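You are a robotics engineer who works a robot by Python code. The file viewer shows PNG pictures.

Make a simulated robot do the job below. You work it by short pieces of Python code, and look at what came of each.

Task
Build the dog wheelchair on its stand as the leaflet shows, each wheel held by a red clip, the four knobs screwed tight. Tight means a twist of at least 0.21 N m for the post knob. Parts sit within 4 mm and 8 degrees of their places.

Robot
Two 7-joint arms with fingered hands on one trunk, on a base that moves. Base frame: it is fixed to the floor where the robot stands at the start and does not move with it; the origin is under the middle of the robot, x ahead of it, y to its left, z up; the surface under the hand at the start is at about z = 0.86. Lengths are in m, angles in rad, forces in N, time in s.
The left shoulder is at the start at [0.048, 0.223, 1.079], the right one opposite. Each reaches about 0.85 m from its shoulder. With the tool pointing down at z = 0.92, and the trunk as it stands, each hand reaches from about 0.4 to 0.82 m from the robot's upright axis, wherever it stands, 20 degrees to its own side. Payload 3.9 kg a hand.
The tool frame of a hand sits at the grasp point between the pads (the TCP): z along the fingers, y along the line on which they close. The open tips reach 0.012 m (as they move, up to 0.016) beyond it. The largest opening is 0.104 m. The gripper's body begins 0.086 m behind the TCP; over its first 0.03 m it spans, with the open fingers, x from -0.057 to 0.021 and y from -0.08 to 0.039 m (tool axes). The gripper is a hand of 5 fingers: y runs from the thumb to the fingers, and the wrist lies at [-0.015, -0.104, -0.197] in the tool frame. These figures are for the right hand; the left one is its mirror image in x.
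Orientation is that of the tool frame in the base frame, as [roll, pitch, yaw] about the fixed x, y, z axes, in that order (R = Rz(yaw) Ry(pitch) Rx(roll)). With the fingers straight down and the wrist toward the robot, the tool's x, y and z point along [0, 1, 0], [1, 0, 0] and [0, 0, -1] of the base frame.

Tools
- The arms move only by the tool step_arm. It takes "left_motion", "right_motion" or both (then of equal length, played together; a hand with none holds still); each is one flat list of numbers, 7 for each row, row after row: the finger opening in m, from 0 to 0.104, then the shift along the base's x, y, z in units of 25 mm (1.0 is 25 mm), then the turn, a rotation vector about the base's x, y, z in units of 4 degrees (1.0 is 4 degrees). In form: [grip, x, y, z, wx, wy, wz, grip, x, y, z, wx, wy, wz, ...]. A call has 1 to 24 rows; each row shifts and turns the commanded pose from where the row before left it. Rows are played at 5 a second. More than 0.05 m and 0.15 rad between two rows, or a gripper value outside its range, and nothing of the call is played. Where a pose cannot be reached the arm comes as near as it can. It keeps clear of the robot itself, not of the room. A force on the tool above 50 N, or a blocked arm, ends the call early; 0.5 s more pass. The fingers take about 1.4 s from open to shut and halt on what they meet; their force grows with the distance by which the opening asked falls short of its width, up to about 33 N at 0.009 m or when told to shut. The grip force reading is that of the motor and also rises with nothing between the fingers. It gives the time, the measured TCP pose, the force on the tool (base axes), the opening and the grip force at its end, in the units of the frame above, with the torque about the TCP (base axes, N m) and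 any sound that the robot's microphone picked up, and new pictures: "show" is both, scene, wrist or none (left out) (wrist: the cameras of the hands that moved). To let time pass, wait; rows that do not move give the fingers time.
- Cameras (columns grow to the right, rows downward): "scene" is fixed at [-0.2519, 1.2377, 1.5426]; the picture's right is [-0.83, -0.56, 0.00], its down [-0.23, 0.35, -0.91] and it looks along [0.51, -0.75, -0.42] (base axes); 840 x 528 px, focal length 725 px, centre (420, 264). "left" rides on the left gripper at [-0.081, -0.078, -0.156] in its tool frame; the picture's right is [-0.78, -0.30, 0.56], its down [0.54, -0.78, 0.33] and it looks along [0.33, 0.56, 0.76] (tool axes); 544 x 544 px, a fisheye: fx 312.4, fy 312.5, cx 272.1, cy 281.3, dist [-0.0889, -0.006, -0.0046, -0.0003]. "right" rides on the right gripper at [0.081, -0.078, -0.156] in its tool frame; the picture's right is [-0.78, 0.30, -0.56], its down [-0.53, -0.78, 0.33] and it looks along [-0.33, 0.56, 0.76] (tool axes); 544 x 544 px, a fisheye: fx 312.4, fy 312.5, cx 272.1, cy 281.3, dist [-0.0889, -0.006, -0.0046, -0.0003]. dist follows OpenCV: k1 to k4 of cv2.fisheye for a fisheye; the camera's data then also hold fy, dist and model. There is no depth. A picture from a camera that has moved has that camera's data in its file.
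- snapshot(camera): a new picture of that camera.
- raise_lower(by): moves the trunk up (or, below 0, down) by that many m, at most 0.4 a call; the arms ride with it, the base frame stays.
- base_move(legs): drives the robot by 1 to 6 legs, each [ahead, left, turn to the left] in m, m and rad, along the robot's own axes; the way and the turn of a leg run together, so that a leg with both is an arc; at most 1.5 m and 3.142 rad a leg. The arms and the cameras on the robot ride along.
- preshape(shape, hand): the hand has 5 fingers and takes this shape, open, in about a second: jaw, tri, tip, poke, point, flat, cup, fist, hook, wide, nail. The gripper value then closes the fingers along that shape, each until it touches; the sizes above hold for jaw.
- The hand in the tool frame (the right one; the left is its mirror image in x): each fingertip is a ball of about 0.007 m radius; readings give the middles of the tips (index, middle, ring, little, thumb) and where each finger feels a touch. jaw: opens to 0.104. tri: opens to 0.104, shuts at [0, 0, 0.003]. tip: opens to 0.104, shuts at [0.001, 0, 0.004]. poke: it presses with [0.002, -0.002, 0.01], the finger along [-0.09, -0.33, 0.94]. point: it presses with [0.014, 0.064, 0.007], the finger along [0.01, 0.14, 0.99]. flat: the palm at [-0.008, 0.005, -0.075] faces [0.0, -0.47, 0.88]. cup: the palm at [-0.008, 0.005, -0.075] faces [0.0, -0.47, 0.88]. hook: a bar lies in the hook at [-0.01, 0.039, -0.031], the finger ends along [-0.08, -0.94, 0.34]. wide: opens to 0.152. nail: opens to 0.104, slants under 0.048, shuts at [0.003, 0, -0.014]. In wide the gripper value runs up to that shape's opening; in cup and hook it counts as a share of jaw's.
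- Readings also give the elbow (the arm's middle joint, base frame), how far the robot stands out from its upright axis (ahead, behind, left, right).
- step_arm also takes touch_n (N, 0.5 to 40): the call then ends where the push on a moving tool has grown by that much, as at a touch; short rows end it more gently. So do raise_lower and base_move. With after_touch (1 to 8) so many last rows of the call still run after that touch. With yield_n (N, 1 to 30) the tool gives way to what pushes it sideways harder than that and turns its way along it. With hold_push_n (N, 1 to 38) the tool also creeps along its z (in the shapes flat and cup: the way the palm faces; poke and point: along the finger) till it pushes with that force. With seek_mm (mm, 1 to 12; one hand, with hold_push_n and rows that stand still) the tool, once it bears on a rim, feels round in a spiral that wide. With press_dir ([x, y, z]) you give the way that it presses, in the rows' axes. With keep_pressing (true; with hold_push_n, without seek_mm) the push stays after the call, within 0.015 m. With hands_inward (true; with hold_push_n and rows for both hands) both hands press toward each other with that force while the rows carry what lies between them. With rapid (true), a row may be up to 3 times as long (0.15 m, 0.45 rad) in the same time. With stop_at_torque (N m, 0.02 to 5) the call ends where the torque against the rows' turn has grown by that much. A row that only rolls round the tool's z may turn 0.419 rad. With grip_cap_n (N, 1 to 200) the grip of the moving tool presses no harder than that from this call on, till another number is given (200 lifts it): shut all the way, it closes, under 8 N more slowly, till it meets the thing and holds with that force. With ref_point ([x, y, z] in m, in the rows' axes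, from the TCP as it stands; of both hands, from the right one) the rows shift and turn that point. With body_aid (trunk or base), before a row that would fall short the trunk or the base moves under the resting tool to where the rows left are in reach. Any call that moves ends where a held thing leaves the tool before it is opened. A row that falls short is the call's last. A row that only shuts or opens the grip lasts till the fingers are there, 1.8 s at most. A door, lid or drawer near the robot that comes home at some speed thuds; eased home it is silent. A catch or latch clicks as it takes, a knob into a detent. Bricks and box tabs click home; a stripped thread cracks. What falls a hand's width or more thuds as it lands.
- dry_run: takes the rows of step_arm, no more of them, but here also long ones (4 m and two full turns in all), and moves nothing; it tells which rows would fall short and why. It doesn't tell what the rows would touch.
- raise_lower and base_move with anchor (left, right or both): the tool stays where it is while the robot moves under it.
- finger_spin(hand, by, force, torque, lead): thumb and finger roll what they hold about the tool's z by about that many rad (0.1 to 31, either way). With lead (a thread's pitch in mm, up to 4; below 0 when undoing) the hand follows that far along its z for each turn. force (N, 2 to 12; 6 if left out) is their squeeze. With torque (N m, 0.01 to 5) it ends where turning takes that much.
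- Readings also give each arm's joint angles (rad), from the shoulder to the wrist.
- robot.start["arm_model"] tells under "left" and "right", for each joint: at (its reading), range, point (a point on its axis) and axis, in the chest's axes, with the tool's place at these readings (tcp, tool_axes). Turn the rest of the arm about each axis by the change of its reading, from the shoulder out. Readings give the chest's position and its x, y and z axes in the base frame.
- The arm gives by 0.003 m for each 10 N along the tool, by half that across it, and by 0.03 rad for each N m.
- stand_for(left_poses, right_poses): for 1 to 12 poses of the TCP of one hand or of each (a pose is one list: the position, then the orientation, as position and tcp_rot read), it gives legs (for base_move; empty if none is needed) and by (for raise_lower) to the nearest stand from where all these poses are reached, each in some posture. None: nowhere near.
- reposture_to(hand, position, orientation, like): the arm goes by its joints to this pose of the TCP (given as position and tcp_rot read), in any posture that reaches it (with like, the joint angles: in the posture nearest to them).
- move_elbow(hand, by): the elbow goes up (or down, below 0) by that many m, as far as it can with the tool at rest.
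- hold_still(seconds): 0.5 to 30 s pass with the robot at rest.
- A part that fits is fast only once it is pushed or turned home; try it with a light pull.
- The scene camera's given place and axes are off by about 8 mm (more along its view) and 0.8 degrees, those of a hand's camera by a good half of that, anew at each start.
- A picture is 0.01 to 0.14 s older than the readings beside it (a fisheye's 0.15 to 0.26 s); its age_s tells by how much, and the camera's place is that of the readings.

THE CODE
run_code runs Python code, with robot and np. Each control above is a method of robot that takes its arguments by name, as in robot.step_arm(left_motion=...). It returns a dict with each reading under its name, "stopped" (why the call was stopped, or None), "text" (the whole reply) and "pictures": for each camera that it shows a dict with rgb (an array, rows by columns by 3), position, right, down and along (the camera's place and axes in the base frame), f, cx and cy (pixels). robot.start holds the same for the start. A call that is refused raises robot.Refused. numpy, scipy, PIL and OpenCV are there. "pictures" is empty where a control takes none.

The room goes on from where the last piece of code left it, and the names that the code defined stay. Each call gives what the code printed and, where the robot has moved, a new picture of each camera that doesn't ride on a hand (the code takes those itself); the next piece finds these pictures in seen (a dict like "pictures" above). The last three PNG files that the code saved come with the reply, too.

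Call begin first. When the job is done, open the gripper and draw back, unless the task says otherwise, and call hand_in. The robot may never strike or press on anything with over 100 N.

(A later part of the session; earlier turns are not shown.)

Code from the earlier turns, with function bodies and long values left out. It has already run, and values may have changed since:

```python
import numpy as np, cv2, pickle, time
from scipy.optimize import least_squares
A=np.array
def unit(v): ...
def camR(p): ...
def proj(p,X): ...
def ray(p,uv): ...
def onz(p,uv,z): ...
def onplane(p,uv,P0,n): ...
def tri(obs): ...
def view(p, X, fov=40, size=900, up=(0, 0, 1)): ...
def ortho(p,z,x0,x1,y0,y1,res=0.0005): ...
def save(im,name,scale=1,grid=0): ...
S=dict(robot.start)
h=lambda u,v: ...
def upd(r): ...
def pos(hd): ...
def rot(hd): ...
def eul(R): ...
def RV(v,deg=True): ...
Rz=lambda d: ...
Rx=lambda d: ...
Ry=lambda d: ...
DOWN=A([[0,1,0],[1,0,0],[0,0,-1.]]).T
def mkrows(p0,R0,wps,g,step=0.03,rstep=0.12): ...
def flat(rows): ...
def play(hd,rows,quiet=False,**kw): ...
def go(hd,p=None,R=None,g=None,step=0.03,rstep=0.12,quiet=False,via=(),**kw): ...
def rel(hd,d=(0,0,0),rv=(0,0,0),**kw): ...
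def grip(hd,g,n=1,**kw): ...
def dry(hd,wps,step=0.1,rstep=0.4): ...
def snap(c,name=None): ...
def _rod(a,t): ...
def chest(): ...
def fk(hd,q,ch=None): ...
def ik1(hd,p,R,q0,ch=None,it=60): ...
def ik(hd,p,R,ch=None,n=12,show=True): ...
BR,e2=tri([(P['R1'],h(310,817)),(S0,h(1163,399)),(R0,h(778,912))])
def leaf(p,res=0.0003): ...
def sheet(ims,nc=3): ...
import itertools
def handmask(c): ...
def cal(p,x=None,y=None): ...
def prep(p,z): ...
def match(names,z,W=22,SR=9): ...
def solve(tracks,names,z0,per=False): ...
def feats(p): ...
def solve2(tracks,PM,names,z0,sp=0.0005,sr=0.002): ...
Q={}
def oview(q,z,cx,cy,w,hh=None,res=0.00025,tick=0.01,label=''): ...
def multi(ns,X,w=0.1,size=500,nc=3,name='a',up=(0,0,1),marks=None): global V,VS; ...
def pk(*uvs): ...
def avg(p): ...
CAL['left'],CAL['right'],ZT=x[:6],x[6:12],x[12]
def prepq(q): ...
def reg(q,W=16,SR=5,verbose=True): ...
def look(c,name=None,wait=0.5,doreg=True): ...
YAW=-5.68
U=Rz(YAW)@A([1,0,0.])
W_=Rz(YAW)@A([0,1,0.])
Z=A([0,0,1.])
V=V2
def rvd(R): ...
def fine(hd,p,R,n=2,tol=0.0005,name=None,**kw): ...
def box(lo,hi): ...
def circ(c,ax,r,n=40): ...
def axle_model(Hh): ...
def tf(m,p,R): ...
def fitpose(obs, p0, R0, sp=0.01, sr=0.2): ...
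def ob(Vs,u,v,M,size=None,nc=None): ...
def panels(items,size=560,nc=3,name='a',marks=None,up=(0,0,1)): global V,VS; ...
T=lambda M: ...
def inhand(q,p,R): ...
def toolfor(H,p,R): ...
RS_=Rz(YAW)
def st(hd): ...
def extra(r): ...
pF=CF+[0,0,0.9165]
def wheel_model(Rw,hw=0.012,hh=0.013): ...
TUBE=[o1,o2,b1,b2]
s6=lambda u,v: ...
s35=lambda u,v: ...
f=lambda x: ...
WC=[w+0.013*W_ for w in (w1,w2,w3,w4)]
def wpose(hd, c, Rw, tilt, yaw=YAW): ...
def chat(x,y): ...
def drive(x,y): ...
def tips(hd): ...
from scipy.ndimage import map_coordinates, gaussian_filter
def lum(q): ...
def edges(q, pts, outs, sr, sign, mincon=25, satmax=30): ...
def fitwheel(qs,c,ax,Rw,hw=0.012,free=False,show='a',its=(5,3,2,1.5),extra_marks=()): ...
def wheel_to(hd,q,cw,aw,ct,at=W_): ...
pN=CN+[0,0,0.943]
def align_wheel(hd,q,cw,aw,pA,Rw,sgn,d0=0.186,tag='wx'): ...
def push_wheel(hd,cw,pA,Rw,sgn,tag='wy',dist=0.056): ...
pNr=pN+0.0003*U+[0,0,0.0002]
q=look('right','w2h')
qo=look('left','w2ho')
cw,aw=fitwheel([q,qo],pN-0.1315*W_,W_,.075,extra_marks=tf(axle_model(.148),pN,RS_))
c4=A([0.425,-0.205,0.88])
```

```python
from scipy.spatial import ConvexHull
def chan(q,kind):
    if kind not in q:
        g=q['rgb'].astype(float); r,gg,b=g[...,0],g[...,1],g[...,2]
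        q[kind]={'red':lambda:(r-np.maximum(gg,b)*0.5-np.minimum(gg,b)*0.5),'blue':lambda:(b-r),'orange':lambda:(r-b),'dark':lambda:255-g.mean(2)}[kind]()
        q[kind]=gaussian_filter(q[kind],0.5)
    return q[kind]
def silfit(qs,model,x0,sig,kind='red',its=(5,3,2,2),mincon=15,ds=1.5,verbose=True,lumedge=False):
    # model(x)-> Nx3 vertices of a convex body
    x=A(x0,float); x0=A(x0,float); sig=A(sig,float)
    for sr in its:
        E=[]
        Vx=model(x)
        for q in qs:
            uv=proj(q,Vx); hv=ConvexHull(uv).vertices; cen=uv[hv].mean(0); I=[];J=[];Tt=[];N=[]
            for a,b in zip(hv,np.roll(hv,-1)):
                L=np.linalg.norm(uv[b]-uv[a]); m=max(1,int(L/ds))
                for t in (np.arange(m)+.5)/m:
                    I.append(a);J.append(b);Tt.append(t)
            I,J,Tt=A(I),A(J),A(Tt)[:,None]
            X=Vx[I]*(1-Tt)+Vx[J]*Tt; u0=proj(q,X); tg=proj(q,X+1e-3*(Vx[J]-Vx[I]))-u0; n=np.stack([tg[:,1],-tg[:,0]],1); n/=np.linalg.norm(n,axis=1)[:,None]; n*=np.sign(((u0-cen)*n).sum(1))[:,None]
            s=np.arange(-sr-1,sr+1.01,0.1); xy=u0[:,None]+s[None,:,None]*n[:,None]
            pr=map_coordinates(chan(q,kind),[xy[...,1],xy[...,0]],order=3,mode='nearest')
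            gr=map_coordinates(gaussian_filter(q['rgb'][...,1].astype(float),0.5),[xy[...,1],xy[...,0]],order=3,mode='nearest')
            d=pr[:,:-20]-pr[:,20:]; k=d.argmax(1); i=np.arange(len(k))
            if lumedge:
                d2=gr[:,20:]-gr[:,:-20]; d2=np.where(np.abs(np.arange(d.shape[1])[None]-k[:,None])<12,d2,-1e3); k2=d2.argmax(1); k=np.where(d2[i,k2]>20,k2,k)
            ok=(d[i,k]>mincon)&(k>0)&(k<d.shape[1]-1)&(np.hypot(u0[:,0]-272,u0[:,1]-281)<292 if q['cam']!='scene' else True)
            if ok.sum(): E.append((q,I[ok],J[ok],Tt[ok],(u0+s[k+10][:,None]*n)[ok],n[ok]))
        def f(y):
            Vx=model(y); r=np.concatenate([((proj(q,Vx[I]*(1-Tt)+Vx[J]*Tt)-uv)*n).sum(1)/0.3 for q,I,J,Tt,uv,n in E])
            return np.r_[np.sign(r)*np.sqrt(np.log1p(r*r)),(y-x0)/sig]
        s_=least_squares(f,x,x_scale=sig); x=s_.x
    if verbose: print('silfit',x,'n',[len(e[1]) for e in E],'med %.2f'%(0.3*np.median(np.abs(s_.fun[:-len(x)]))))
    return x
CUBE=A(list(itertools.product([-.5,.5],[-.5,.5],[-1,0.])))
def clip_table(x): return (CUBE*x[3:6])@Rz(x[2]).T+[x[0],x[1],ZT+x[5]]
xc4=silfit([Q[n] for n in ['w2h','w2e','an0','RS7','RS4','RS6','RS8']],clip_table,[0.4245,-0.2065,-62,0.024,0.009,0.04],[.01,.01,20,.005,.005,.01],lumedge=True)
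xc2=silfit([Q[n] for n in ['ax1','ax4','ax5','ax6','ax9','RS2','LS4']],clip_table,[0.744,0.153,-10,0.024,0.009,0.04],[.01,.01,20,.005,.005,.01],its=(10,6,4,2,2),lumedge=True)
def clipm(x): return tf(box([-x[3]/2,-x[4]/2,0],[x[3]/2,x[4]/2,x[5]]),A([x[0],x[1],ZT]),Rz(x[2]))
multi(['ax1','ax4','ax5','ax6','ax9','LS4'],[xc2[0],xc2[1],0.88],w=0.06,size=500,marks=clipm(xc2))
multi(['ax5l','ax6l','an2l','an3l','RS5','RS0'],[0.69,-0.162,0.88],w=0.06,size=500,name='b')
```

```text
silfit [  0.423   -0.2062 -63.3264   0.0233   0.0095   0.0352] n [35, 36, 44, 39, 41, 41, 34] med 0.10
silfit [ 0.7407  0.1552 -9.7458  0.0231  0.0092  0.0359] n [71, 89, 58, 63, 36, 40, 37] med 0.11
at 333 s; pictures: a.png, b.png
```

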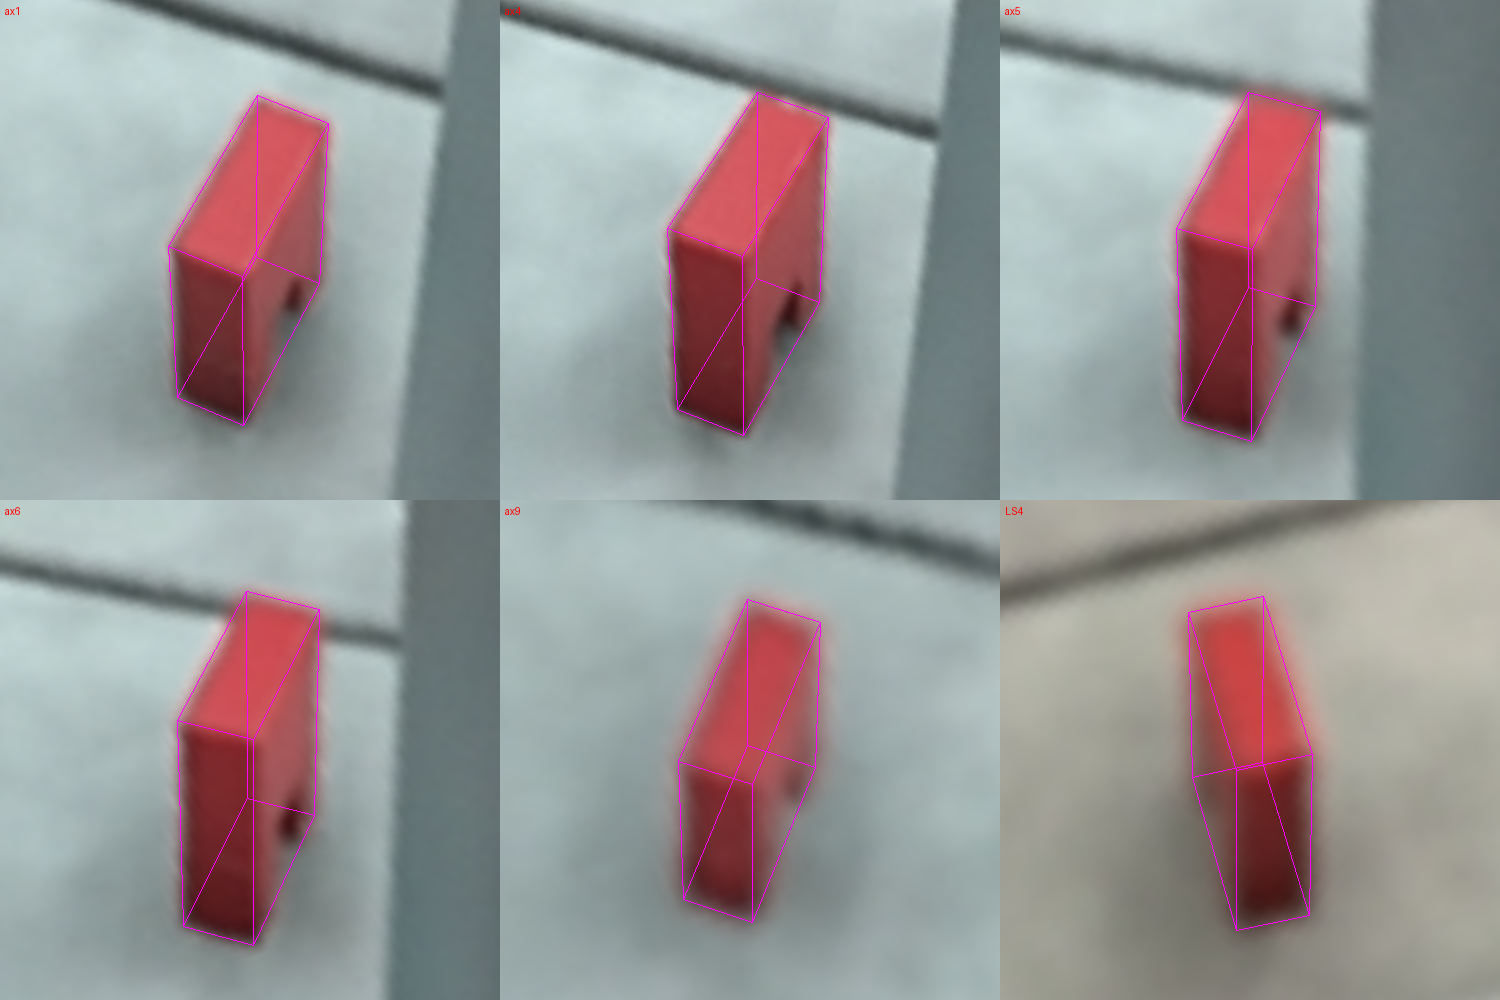

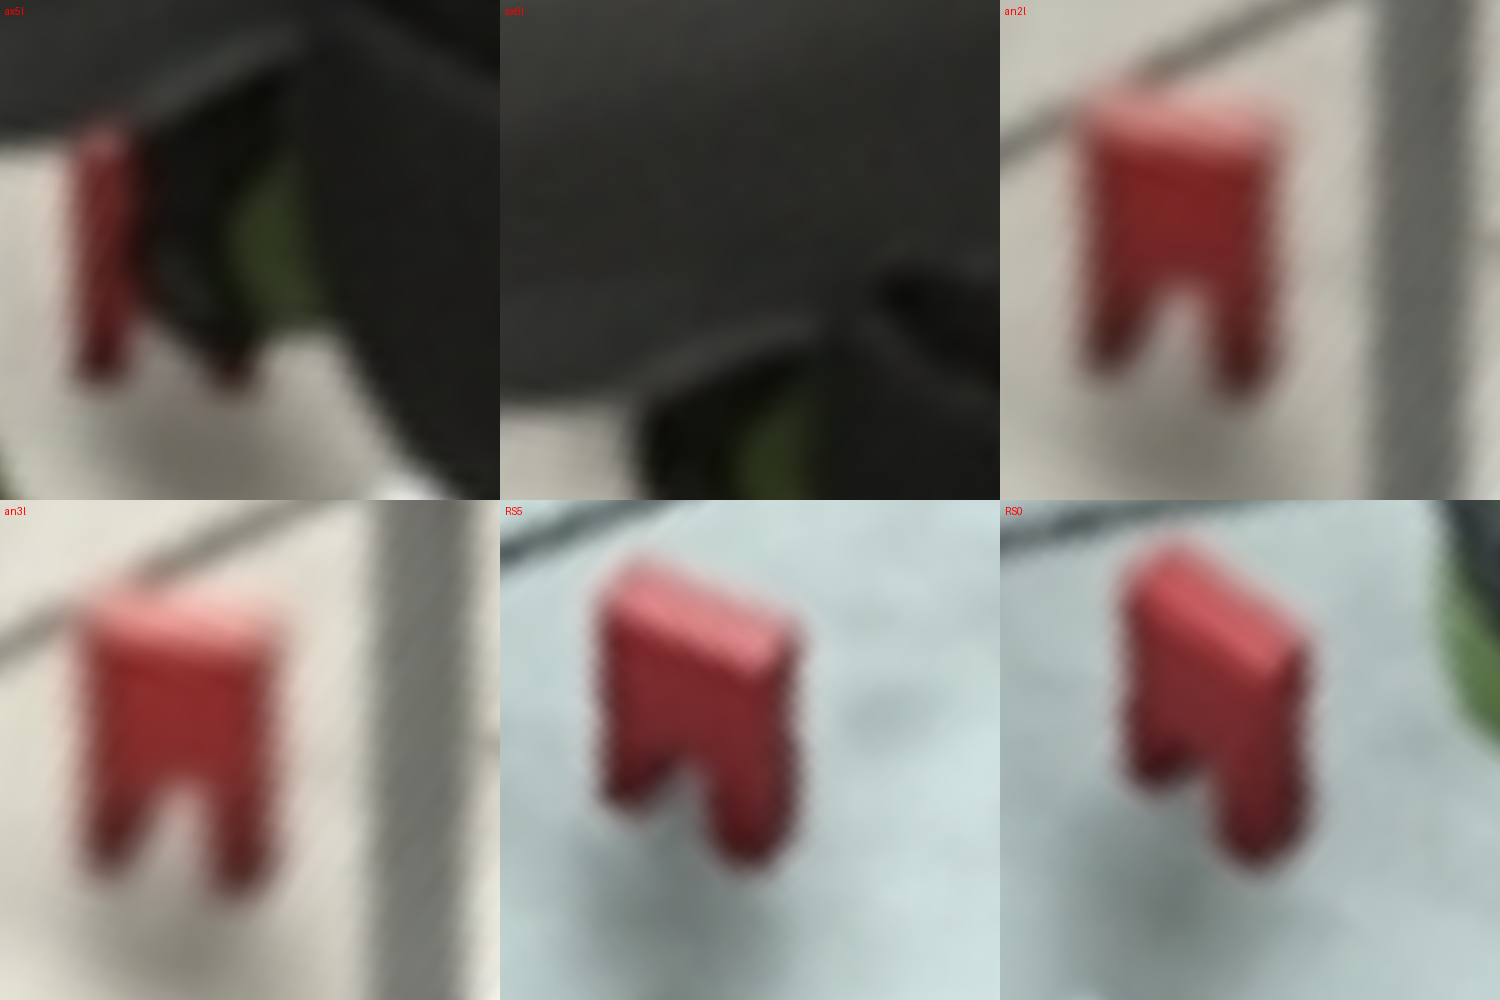

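```python
from scipy.spatial import cKDTree
sg=[.01,.01,20,.0002,.0002,.0002]; dm=[0.0231,0.0092,0.0357]
xc3=silfit([Q[n] for n in ['RS0','RS3','RS5','RS6','LS2','LS1','an7']],clip_table,[0.69,-0.162,35]+dm,sg,its=(10,6,4,2,2),lumedge=True)
xc1=silfit([Q[n] for n in ['LS0','LS5','LS6','LS8','RS2','RS1','LS3']],clip_table,[0.775,0.371,0]+dm,sg,its=(10,6,4,2,2),lumedge=True)
TLc,e=tri([(Q['RS6'],(378-0.25,1191-1088-0.25)),(Q['R3'],h(414,204)),(Q['RS7'],(856-544,1146-1088))]); print('TL',TLc,e)
BLc,e=tri([(Q['R3'],h(119,671)),(Q['RS7'],(714-544,1300-1088)),(Q['RS6'],(238,1343-1088))]); print('BL',BLc,e)
def seg(a,b,st=0.006):
    a,b=A(a,float),A(b,float); n=int(np.linalg.norm(b-a)/st)+2; return a+(b-a)*np.linspace(0,1,n)[:,None]
def quad(a,b,c,st=0.008): return np.vstack([seg(p,p+(A(c)-A(a)),st) for p in seg(a,b,st)])
OB={}
ex=unit(BR-BLc); ex[2]=0
OB['leaflet']=np.vstack([quad(BLc,BLc+0.425*ex,TLc),quad([0.694,-0.215,0.86],A([0.694,-0.215,0.86])+0.42*ex,TLc+[0,0,-0.04]),quad(BLc,BLc+0.425*ex,[0.694,-0.215,0.86])])
def disc(c,R,hw=0.012): return np.vstack([circ(A(c)+s*hw*W_,W_,r,max(8,int(r*900))) for s in(-1,1) for r in np.arange(R,0.005,-0.01)])
def cyl(c,z0,z1,r): return np.vstack([circ([c[0],c[1],z],Z,r,8) for z in np.linspace(z0,z1,int((z1-z0)/0.006)+2)])
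POST={'nl':pN+.09*W_,'nr':pN-.09*W_,'fl':pF+.09*W_,'fr':pF-.09*W_}
for k,v in POST.items(): OB['post'+k]=cyl(v,v[2],1.091,0.0045)
OB['axles']=np.vstack([seg(p-.167*W_,p+.167*W_)+[0,0,0.004] for p in(pN,pF)])
OB['wnl']=disc(pN+.133*W_,.075); OB['wnr']=disc(pN-.133*W_,.075); OB['w3']=disc(WC[2],.05); OB['w4']=disc(WC[3],.05)
for i,t in enumerate(TUBE): OB['tube%d'%i]=cyl(t,0.86,t[2],0.009)
OB['teal']=quad([0.545,0.235,0.915],[0.76,0.228,0.915],[0.545,0.29,0.915]); OB['purple']=quad([0.665,0.365,0.93],[0.665,0.585,0.93],[0.72,0.365,0.93])
KN=[A([0.37,-0.175]),A([0.358,0.312]),A([0.361,0.503]),A([0.762,0.442])]
for i,k in enumerate(KN): OB['knob%d'%i]=cyl(k,0.87,0.885,0.016)
for i,x_ in enumerate([xc1,xc2,xc3,xc4]): OB['clip%d'%(i+1)]=cyl(x_,0.87,0.894,0.009)
def hand_spheres(hd,g):
    o=g/2+0.007; s=[]
    s+=[(p,0.010) for p in seg([0,o,0.003],[0.004,o*0.6+0.022,-0.04],0.01)]+[(p,0.012) for p in seg([0.004,o*0.6+0.022,-0.04],[0.008,0.025,-0.09],0.01)]
    s+=[(p,0.012) for p in seg([0,-o-0.002,-0.005],[0.002,-o*0.5-0.028,-0.04],0.01)]+[(p,0.022) for p in seg([0,-o*0.3-0.034,-0.06],[0,-0.045,-0.1],0.01)]
    for x in(-0.012,-0.03,-0.047): s+=[([x,0.025,-0.05],0.012),([x,0.0,-0.058],0.012),([x,0.028,-0.08],0.012)]
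    for x in(0.0,-0.018,-0.036): s+=[(p,0.022) for p in seg([x,0.015,-0.095],[x,-0.055,-0.125],0.015)]
    s+=[(p,0.042) for p in seg([-0.015,-0.056,-0.133],[-0.015,-0.104,-0.197],0.015)]+[([-0.015,-0.104,-0.197],0.057)]
    s+=[([0.086,-0.086,-0.168],0.028)]+[(p,0.012) for p in seg([0.08,-0.086,-0.168],[0.02,-0.08,-0.16],0.01)]
    C=A([a for a,b in s],float); r=A([b for a,b in s])
    if hd=='left': C[:,0]*=-1
    return C,r
def clear(hd,p,R,q=None,ch=None,g=0.04,skip=(),top=4,show=True):
    C,r=hand_spheres(hd,g); C=C@R.T+p; lab=['hand']*len(r)
    lab=['finger' if x<0.0125 and i<len(r)-8 else 'hand' for i,x in enumerate(r)]
    k=int(np.argmax(r==0.028)); lab[k:]=['cam']*(len(r)-k); lab[k-1]='wrist'
    if q is not None:
        pts=fk(hd,q,ch)[2]; F=np.vstack([seg(pts[5],pts[3],0.02),seg(pts[3],pts[1],0.03)]); n1=len(seg(pts[5],pts[3],0.02))
        rr=np.r_[np.linspace(0.045,0.06,n1),[0.075],[0.06]*(len(F)-n1-1)]; C=np.vstack([C,F]); r=np.r_[r,rr]; lab+=['fore']*n1+['upper']*(len(F)-n1)
    out=[]
    for n,pc in OB.items():
        if n in skip: continue
        d=cKDTree(pc).query(C)[0]-r; i=d.argmin(); out.append((round(float(d[i]),3),n,lab[i]))
    d=C[:,2]-r-ZT; out.append((round(float(d.min()),3),'table',lab[d.argmin()])); out.sort()
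    if show: print('   clear',out[:top])
    return out
def test(hd,p,R,b=None,g=0.04,skip=(),q0=None,show=True):
    ch=chat(*b) if b is not None else None
    q,err,mar,pts=ik1(hd,A(p),R,q0 if q0 is not None else S[hd+'_joint angles'],ch)
    if show: print(hd,A(p),b,'q',q.round(2),'err %.3f margin %.2f'%(err,mar),'elbow',pts[3].round(2))
    return err,mar,clear(hd,A(p),R,q,ch,g,skip,show=show)
def clearnow(hd,**kw): return clear(hd,pos(hd),rot(hd),S[hd+'_joint angles'],g=S[hd+'_finger_gap'],**kw)
def cpose(hd,top,yaw,tilt=25,below=0.008,out=0.001):
    s=1 if hd=='right' else -1
    R=Rz(yaw)@Rx(s*tilt)@DOWN
    return A(top)-[0,0,below]-s*out*(Rz(yaw)@A([0,1,0.]))-0.003*R[:,2],R
ctop=lambda x:A([x[0],x[1],ZT+0.0357])
for b in[(-0.08,0),(-0.15,0.05)]:
    test('right',*cpose('right',ctop(xc4),xc4[2]),b=b,skip=['clip4']); test('right',*cpose('right',pN-.1525*W_+[0,0,0.023],YAW),b=b)
    test('left',*cpose('left',pN+.1525*W_+[0,0,0.023],YAW),b=b)
test('left',*cpose('left',ctop(xc2),xc2[2]),b=(0.05,0.05),skip=['clip2'])
```

```text
silfit [ 0.701  -0.1622 22.4491  0.0229  0.0089  0.0355] n [34, 38, 35, 36, 36, 34, 32] med 0.10
silfit [0.7749 0.3709 0.9644 0.023  0.0089 0.0354] n [34, 39, 36, 34, 36, 30, 31] med 0.10
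TL [ 0.6498 -0.2061  1.1202] [1.5, 2.8, 3.3]
BL [ 0.5008 -0.1893  0.8696] [1.8, 3.2, 3.4]
right [ 0.421  -0.2072  0.8888] (-0.08, 0) q [ 0.77  0.66 -1.03  1.94  0.2  -1.75  2.16] err 0.000 margin 0.25 elbow [ 0.13 -0.41  1.02]
   clear [(0.012, 'knob0', 'finger'), (0.018, 'table', 'finger'), (0.037, 'wnr', 'wrist'), (0.047, 'axles', 'hand')]
right [ 0.3602 -0.1031  0.9607] (-0.08, 0) q [ 1.07  0.89 -1.25  2.19  0.68 -1.17  1.57] err 0.000 margin 0.32 elbow [ 0.13 -0.47  1.11]
   clear [(-0.001, 'wnr', 'finger'), (0.019, 'axles', 'finger'), (0.055, 'postnr', 'finger'), (0.083, 'knob0', 'finger')]
left [0.3908 0.2049 0.9607] (-0.08, 0) q [ 1.35  1.17 -1.53  1.97  1.19 -0.7   0.98] err 0.000 margin 0.54 elbow [0.08 0.52 1.18]
   clear [(-0.001, 'wnl', 'finger'), (0.019, 'axles', 'finger'), (0.055, 'postnl', 'finger'), (0.09, 'table', 'finger')]
right [ 0.421  -0.2072  0.8888] (-0.15, 0.05) q [ 0.87  0.68 -1.02  1.69  0.29 -1.54  2.05] err 0.000 margin 0.47 elbow [ 0.07 -0.37  1.04]
   clear [(0.012, 'knob0', 'finger'), (0.018, 'table', 'finger'), (0.037, 'wnr', 'wrist'), (0.047, 'axles', 'hand')]
right [ 0.3602 -0.1031  0.9607] (-0.15, 0.05) q [ 1.14  0.93 -1.25  1.94  0.86 -0.99  1.33] err 0.000 margin 0.58 elbow [ 0.06 -0.43  1.12]
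   clear [(-0.001, 'wnr', 'finger'), (0.019, 'axles', 'finger'), (0.055, 'postnr', 'finger'), (0.083, 'knob0', 'finger')]
left [0.3908 0.2049 0.9607] (-0.15, 0.05) q [ 1.38  0.9  -1.53  1.72  1.21 -0.73  0.97] err 0.000 margin 0.79 elbow [0.08 0.52 1.17]
   clear [(-0.001, 'wnl', 'finger'), (0.019, 'axles', 'finger'), (0.055, 'postnl', 'finger'), (0.09, 'table', 'finger')]
left [0.7411 0.1574 0.8888] (0.05, 0.05) q [ 1.27  0.3  -1.34  0.65  1.64 -0.71  0.13] err 0.000 margin 0.62 elbow [0.37 0.35 1.11]
   clear [(-0.004, 'teal', 'finger'), (0.018, 'table', 'finger'), (0.037, 'postfl', 'cam'), (0.071, 'tube1', 'fore')]
at 333 s; pictures: none, as the robot has not moved
```

```python
go('left',[0.30,0.25,1.17],Rz(-40)@DOWN,via=[([0.27,0.11,1.15],None)],quiet=True)
go('right',[0.40,-0.17,1.15],Rz(60)@DOWN,via=[([0.41,-0.14,1.10],None)],quiet=True)
drive(-0.15,0.04)
upd(robot.preshape(shape='tip',hand='right')); grip('right',0.036,quiet=True,grip_cap_n=12)
pc,Rc=cpose('right',ctop(xc4),xc4[2])
wps=[([0.36,-0.2,1.15],Rz(0)@DOWN),(pc+[-0.02,-0.02,0.18],Rc),(pc+[0,0,0.04],Rc),(pc,Rc)]
r=dry('right',wps)
if 'every row' in r['text']:
    go('right',*wps[1],via=wps[:1]); clearnow('right')
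    go('right',*wps[2],step=0.012,touch_n=3); clearnow('right'); print(S['right_joint angles'],S['right_elbow'])
    q=fine('right',*wps[2],name='c4a',n=1)
    multi([q],ctop(xc4)+[0,0,0.01],w=0.14,size=800,nc=1,marks=clipm(xc4)); save(q,'b',1.5)
```

```text
base [-0.1479, 0.0404, 0.0] None
9 rows: every row is in reach
right fingertips at the last pose, as now bent (base frame): [[0.434, -0.229, 0.884], [0.395, -0.217, 0.927], [0.377, -0.222, 0.927], [0.365, -0.226, 0.929], [0.411, -0.183, 0.885]]
right p [ 0.4013 -0.2276  1.0663] rv [ 22.2 -13.7 -62.2] F [0.1, -0.6, 0.4] T [-0.05, 0.03, -0.02] gap 0.0369 gf 0.1 stop None
   clear [(0.11, 'wnr', 'finger'), (0.14, 'postnr', 'hand'), (0.143, 'axles', 'finger'), (0.157, 'leaflet', 'finger')]
right p [ 0.4197 -0.2086  0.9296] rv [ 22.5 -13.7 -62.4] F [0.0, -0.2, -0.1] T [0.01, -0.01, 0.01] gap 0.0369 gf 0.0 stop None
   clear [(0.027, 'clip4', 'finger'), (0.042, 'knob0', 'finger'), (0.058, 'axles', 'hand'), (0.058, 'table', 'finger')]
[1.183, 0.768, -1.349, 1.759, 0.513, -1.548, 2.229] [0.0986, -0.3947, 1.1099]
  reg 91 [-0.5  0.5 -0.6  0.5  0.4  1.3] res 0.12
  err mm [ 0.9 -0.3 -0.3] deg [-0.18  0.02 -0.11]
  reg 91 [ 0.1  0.4 -0.6  0.3  0.7  1.9] res 0.12
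  err mm [ 0.9 -0.1 -0.5] deg [-0.12  0.03  0.4 ]
at 355 s; pictures: scene, a.png, b.png
```

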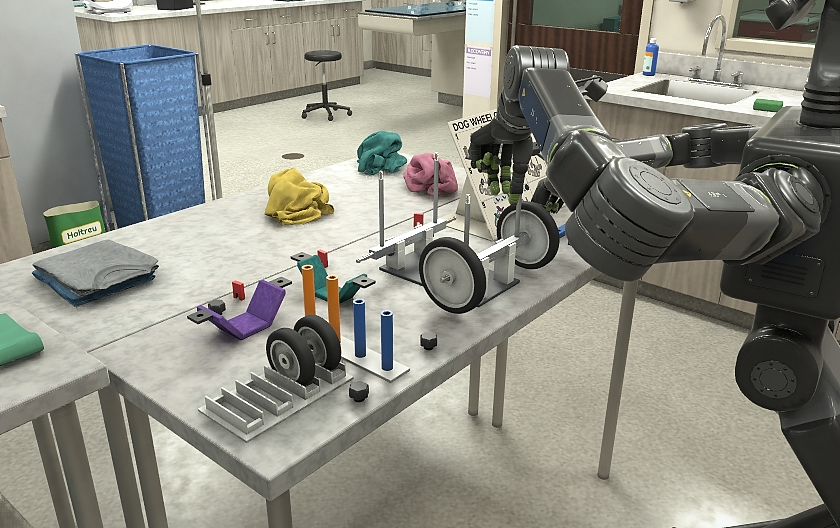

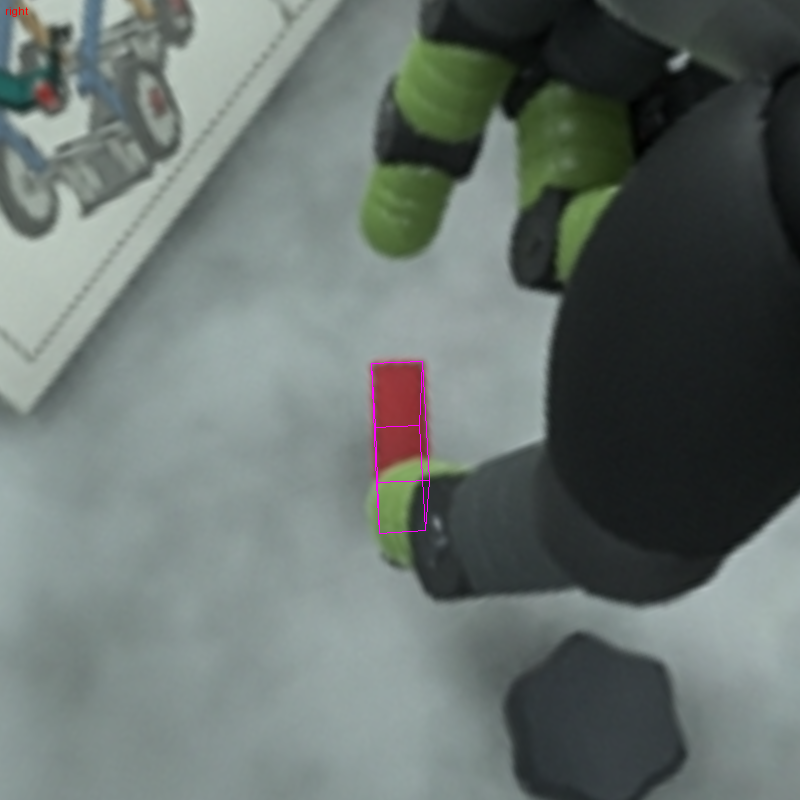

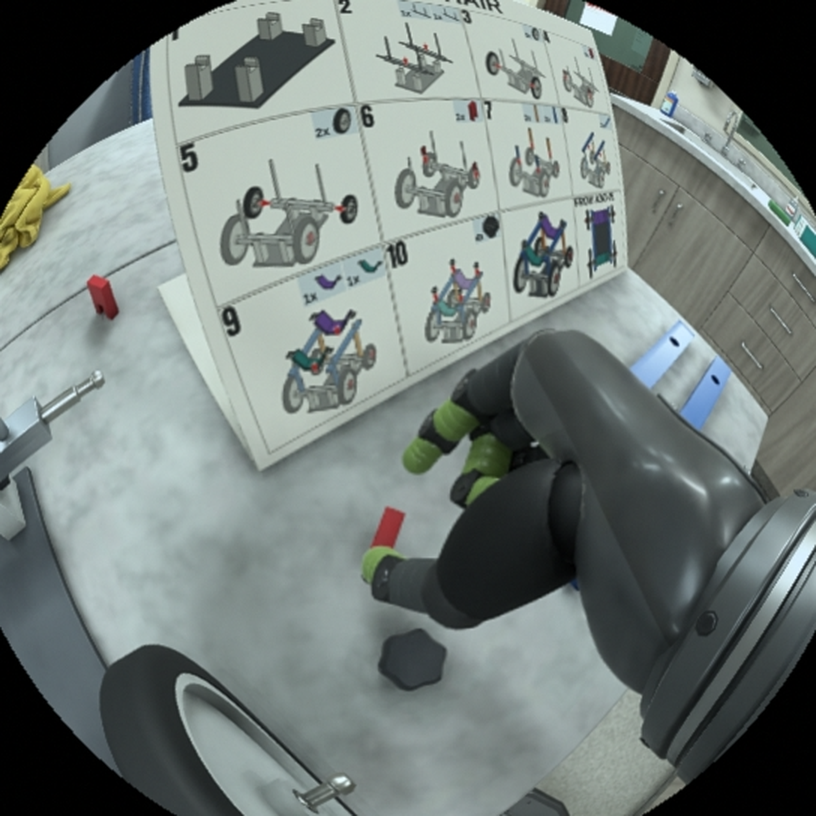

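```python
pc,Rc=cpose('right',ctop(xc4),xc4[2],out=0)
r=rel('right',pc-q['TP'],rvd(Rc@q['TR'].T),step=0.006,touch_n=3); assert not r['stopped']
q=fine('right',pc,Rc,name='c4b',n=1,tol=0.0006)
grip('right',0.0,n=3,grip_cap_n=12); tips('right')
q2=look('right','c4c')
rel('right',[0,0,0.03],step=0.006); tips('right')
q3=look('right','c4d')
H0=inhand(q,ctop(xc4),Rz(xc4[2]))
CB=box([-.0115,-.0045,-.0357],[.0115,.0045,0])
def held(q,H): return q['TP']+q['TR']@H[0],q['TR']@H[1]
ims=[]
for qq in(q,q2,q3):
    multi([qq],held(qq,H0)[0],w=0.08,size=560,nc=1,marks=tf(CB,*held(qq,H0))); ims+=V
save(sheet(ims),'a')
```

```text
right p [ 0.4226 -0.2048  0.8887] rv [ 22.2 -14.1 -62.4] F [0.1, -0.3, 0.3] T [-0.02, -0.02, -0.02] gap 0.0369 gf 0.0 stop None
  reg 88 [ 0.2  0.2 -0.7 -0.   0.5  0.3] res 0.09
  err mm [-1.3 -1.7  0.4] deg [0.17 0.14 0.1 ]
  reg 87 [ 0.2  0.  -0.7  0.3  1.2  1.2] res 0.10
  err mm [ 0.3  0.9 -0.1] deg [ 0.19  0.07 -0.38]
right p [ 0.4211 -0.2081  0.8899] rv [ 22.2 -14.1 -61.7] F [-0.4, 0.8, 0.0] T [-0.01, 0.02, 0.03] gap 0.022 gf 11.6 stop None
   tips [[0.001, 0.0164, 0.004], [-0.0085, -0.0025, -0.0557], [0.0003, -0.0169, 0.0017]] touch [[0.0005, 0.0114, 0.0036], [-0.0005, -0.0125, 0.0027]]
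  reg 92 [ 0.3 -0.2 -0.8  0.4  1.4  0.8] res 0.10
right p [ 0.4231 -0.2073  0.92  ] rv [ 22.3 -14.  -61.8] F [-0.1, 1.3, -0.9] T [-0.01, 0.02, -0.02] gap 0.0224 gf 11.8 stop None
   tips [[0.001, 0.0164, 0.004], [-0.0068, -0.0024, -0.0594], [0.0009, -0.0178, 0.0015]] touch [[0.0012, 0.0116, 0.004], [0.0017, -0.0126, 0.0016]]
  reg 94 [-0.9  0.1 -0.8  0.5  1.4  0.3] res 0.11
at 363 s; pictures: scene, a.png
```

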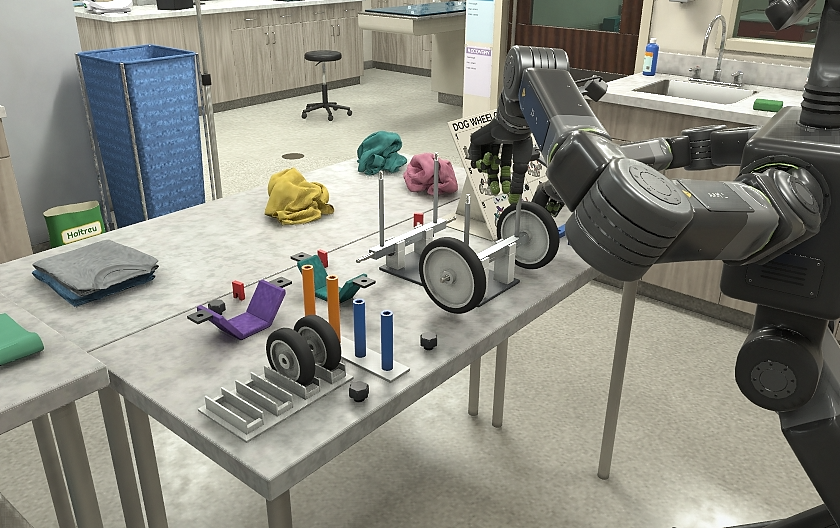

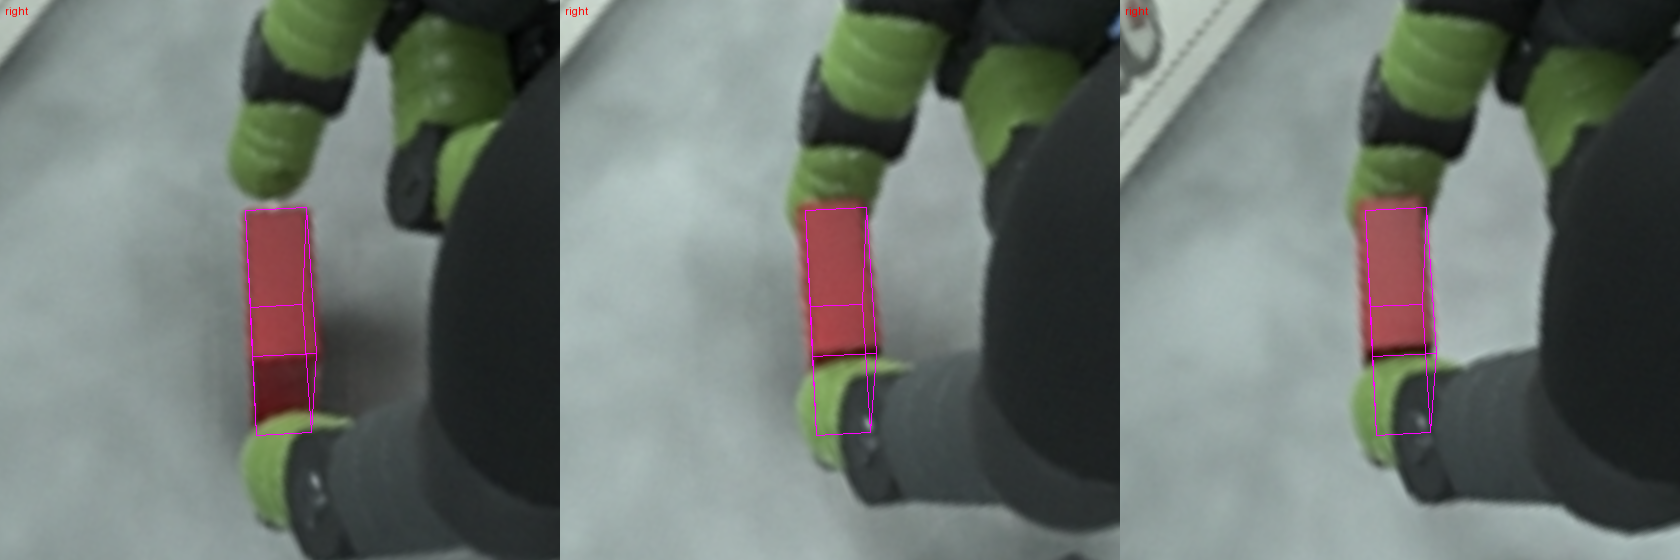

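```python
rel('right',[-0.02,-0.01,0.14],step=0.02,quiet=True)
def intool(qo,q):
    c=dict(qo); c['position']=q['TR'].T@(qo['position']-q['TP']); c['right'],c['down'],c['along']=(q['TR'].T@camR(qo)).T; return c
pi,Ri=cpose('right',[0.275,-0.13,1.08],-5); pi2,Ri2=cpose('right',[0.275,-0.13,1.08],35)
pv=A([0.285,0.06,1.07]); Rv=Rz(-62)@DOWN
r=dry('right',[(pi,Ri),(pi2,Ri2)]); r2=dry('left',[([0.285,0.08,1.15],Rv),(pv,Rv)])
test('left',pv,Rv); test('right',pi,Ri); test('right',pi2,Ri2)
if 'every row' in r['text'] and 'every row' in r2['text']:
    go('right',pi,Ri,step=0.02); go('left',pv,Rv,via=[([0.285,0.08,1.15],Rv)])
    qa=look('right'); qao=look('left')
    go('right',pi2,Ri2); qb=look('right'); qbo=look('left')
    CS=[intool(qao,qa),intool(qbo,qb),intool(qb,qb)]
    multi(CS,H0[0]+H0[1]@[0,0,-.015],w=0.08,size=560,up=H0[1][:,2],marks=tf(CB,*H0)); save(qbo,'b',1.5)
```

```text
5 rows: every row is in reach
right fingertips at the last pose, as now bent (base frame): [[0.288, -0.122, 1.07], [0.293, -0.161, 1.124], [0.302, -0.177, 1.123], [0.308, -0.188, 1.122], [0.26, -0.141, 1.073]]
4 rows: every row is in reach
left fingertips at the last pose, as now bent (base frame): [[0.288, 0.033, 1.067], [0.303, 0.041, 1.067], [0.303, 0.077, 1.126], [0.313, 0.084, 1.133], [0.272, 0.082, 1.068]]
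left [0.285 0.06  1.07 ] None q [ 1.7   0.63 -1.53  1.89  1.56 -1.01  0.21] err 0.000 margin 0.63 elbow [0.14 0.44 1.24]
   clear [(0.074, 'postnl', 'finger'), (0.078, 'postnr', 'finger'), (0.111, 'wnr', 'finger'), (0.124, 'wnl', 'finger')]
right [ 0.2748 -0.1323  1.0747] None q [ 1.38  1.16 -1.2   2.27  1.14 -1.17  1.39] err 0.000 margin 0.24 elbow [ 0.01 -0.48  1.19]
   clear [(0.07, 'wnr', 'finger'), (0.1, 'postnr', 'finger'), (0.129, 'axles', 'finger'), (0.188, 'knob0', 'finger')]
right [ 0.2763 -0.1319  1.0747] None q [ 1.32  1.1  -1.13  1.92  1.79 -1.09  0.3 ] err 0.000 margin 0.59 elbow [ 0.03 -0.47  1.18]
   clear [(0.063, 'wnr', 'finger'), (0.083, 'postnr', 'finger'), (0.129, 'axles', 'finger'), (0.193, 'knob0', 'finger')]
right p [ 0.2751 -0.1335  1.0716] rv [25.  -0.8 -5.3] F [0.9, -0.2, 0.2] T [0.01, -0.02, -0.02] gap 0.0223 gf 12.0 stop None
left p [0.2833 0.0595 1.07  ] rv [ -0.2   0.1 -62. ] F [-1.0, -0.2, 0.4] T [0.04, 0.01, -0.02] gap 0.035 gf 0.0 stop None
  reg 34 [-0.1 -0.3 -0.6 -0.3  0.4 -0. ] res 0.13
  reg 44 [-0.3  0.1  0.2  0.  -0.1  0. ] res 0.13
right p [ 0.2745 -0.1317  1.077 ] rv [24.6  7.3 34.4] F [0.7, -0.9, 0.3] T [0.0, 0.0, -0.01] gap 0.0213 gf 11.9 stop None
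  reg 24 [ 0.1 -0.6 -0.8 -1.7  0.1 -0.5] res 0.14
  reg 51 [-0.3  0.1  0.3  0.2  0.3  0.1] res 0.16
at 376 s; pictures: scene, a.png, b.png
```

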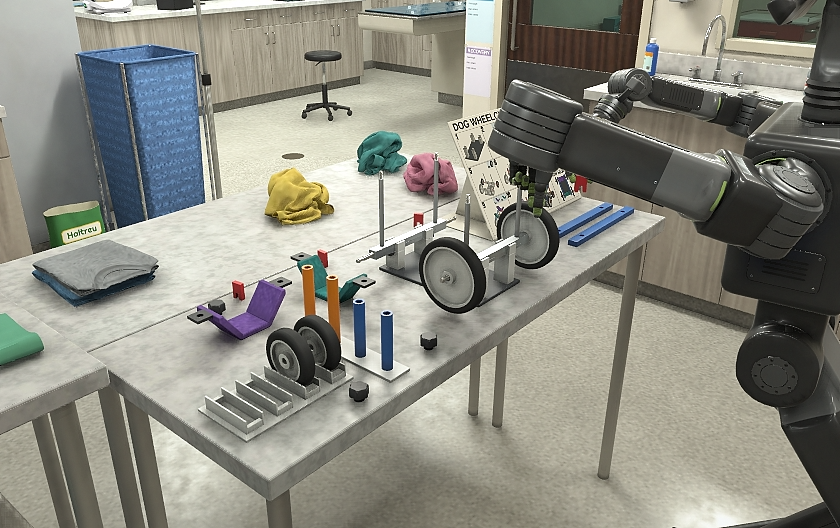

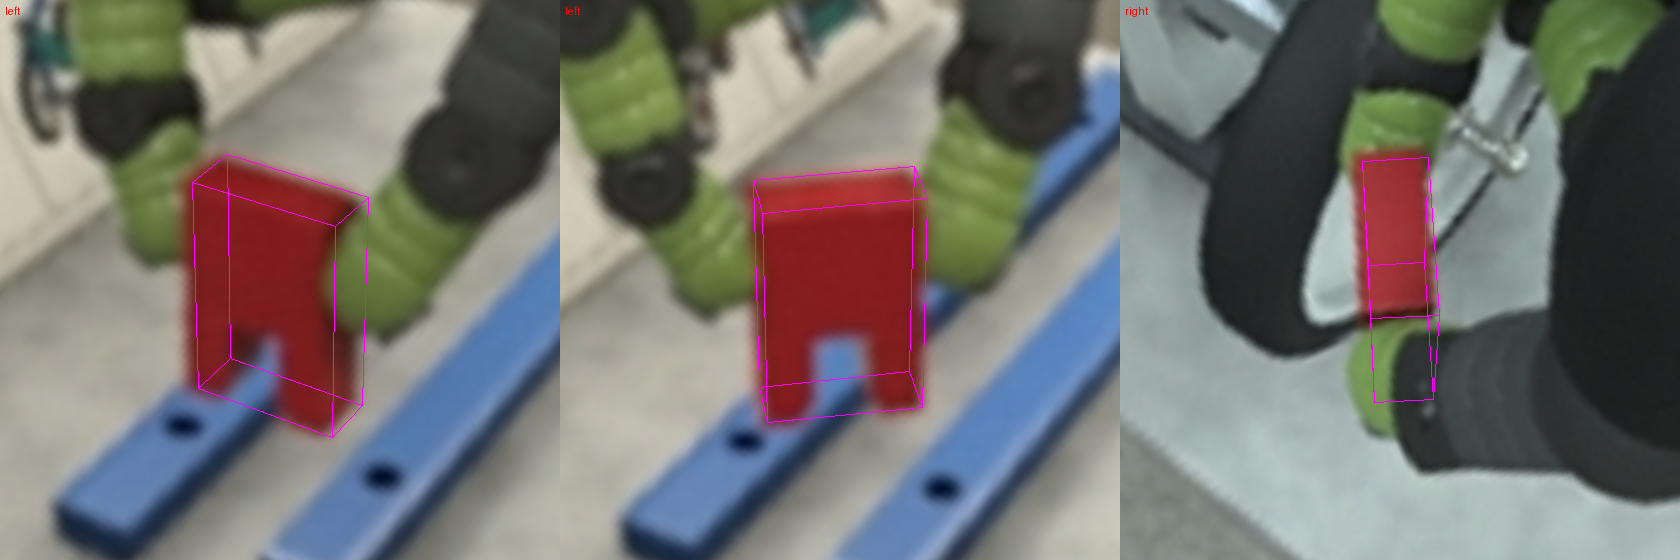

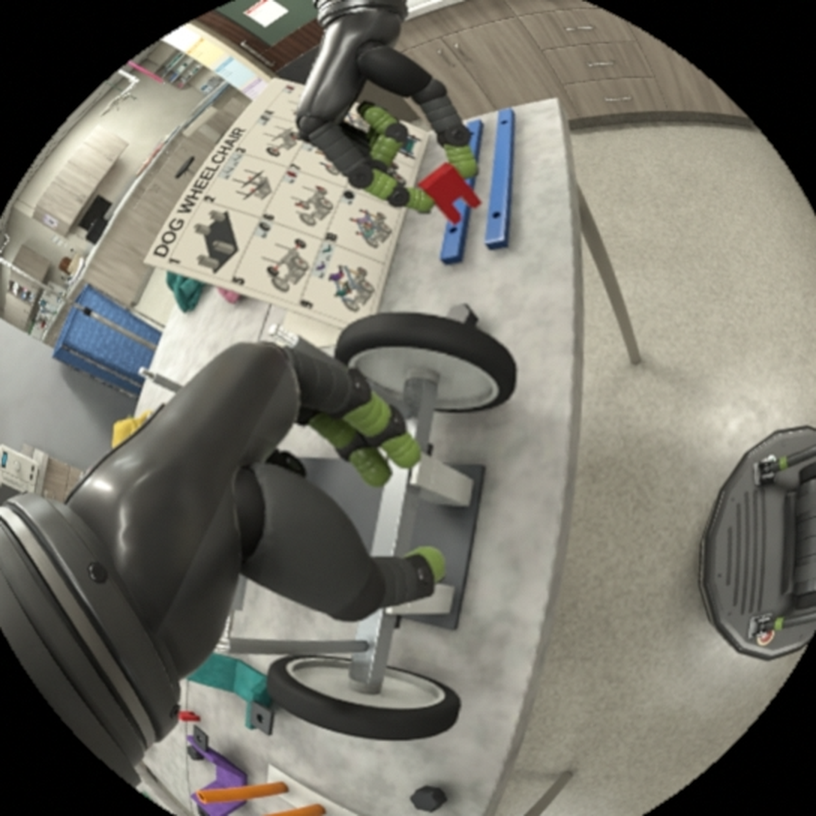

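```python
CV=CUBE*[0.0231,0.0092,0.0357]
def fitclip(CS,H0):
    x=silfit(CS,lambda x:CV@(RV(x[3:],False)@H0[1]).T+H0[0]+x[:3],np.zeros(6),[.002]*3+[.08]*3,its=(3,2,2))
    return H0[0]+x[:3],RV(x[3:],False)@H0[1]
Hc=fitclip(CS,H0)
multi(CS,Hc[0]+Hc[1]@[0,0,-.015],w=0.08,size=560,up=Hc[1][:,2],marks=tf(CB,*Hc),name='b')
go('left',[0.30,0.22,1.15],Rz(-40)@DOWN,via=[([0.28,0.08,1.14],None)],quiet=True)
gR=pN+0.0003*U+[0,0,0.0005]-0.1515*W_
pt,Rt=toolfor(Hc,gR+[0,0,0.0357+0.014],RS_); print(pt,rvd(Rt@DOWN.T))
go('right',pt-0.03*W_+[0,0,0.02],Rt,via=[(pt-0.04*W_+[-0.02,0,0.08],Rt)],step=0.015)
q=look('right','c4e')
go('right',pt-0.004*W_,Rt,step=0.008,touch_n=3)
q=fine('right',pt-0.002*W_,Rt,name='c4f',n=1)
stubm=lambda pA,s:[circ(pA+s*d*W_,W_,r) for d,r in((.146,.0045),(.158,.0045),(.158,.003))]+[seg(pA+s*.146*W_,pA+s*.167*W_)]
multi(['c4e','c4f','c4a','w2h'],gR+[0,0,0.005],w=0.07,size=700,nc=2,marks=stubm(pN+[0,0,0.0005],-1)+tf(CB,*held(q,Hc)))
```

```text
silfit [0.0013 0.0011 0.     0.0105 0.0062 0.0086] n [60, 72, 59] med 0.19
[ 0.3602 -0.103   0.9876] [24.5548 -2.0341 -4.8173]
right p [ 0.3566 -0.1332  1.0058] rv [24.5 -2.1 -4.6] F [-1.0, 0.0, -0.7] T [0.02, -0.02, 0.02] gap 0.0213 gf 11.8 stop None
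  reg 36 [-0.2 -1.2 -0.2 -0.6 -0.2  0.1] res 0.15
right p [ 0.3605 -0.1084  0.9881] rv [24.4 -2.  -4.6] F [0.1, 0.2, -0.1] T [0.0, -0.02, -0.05] gap 0.0213 gf 12.4 stop None
  reg 32 [ 0.1 -0.9 -0.1 -0.5 -0.1 -0. ] res 0.15
  err mm [-0.3  3.8 -0.7] deg [ 0.09  0.03 -0.21]
  reg 35 [-0.9 -0.6 -0.1 -0.2  0.  -0.6] res 0.10
  err mm [-0.1 -0.2 -0.6] deg [-0.35 -0.34  0.27]
at 386 s; pictures: scene, b.png, a.png
```

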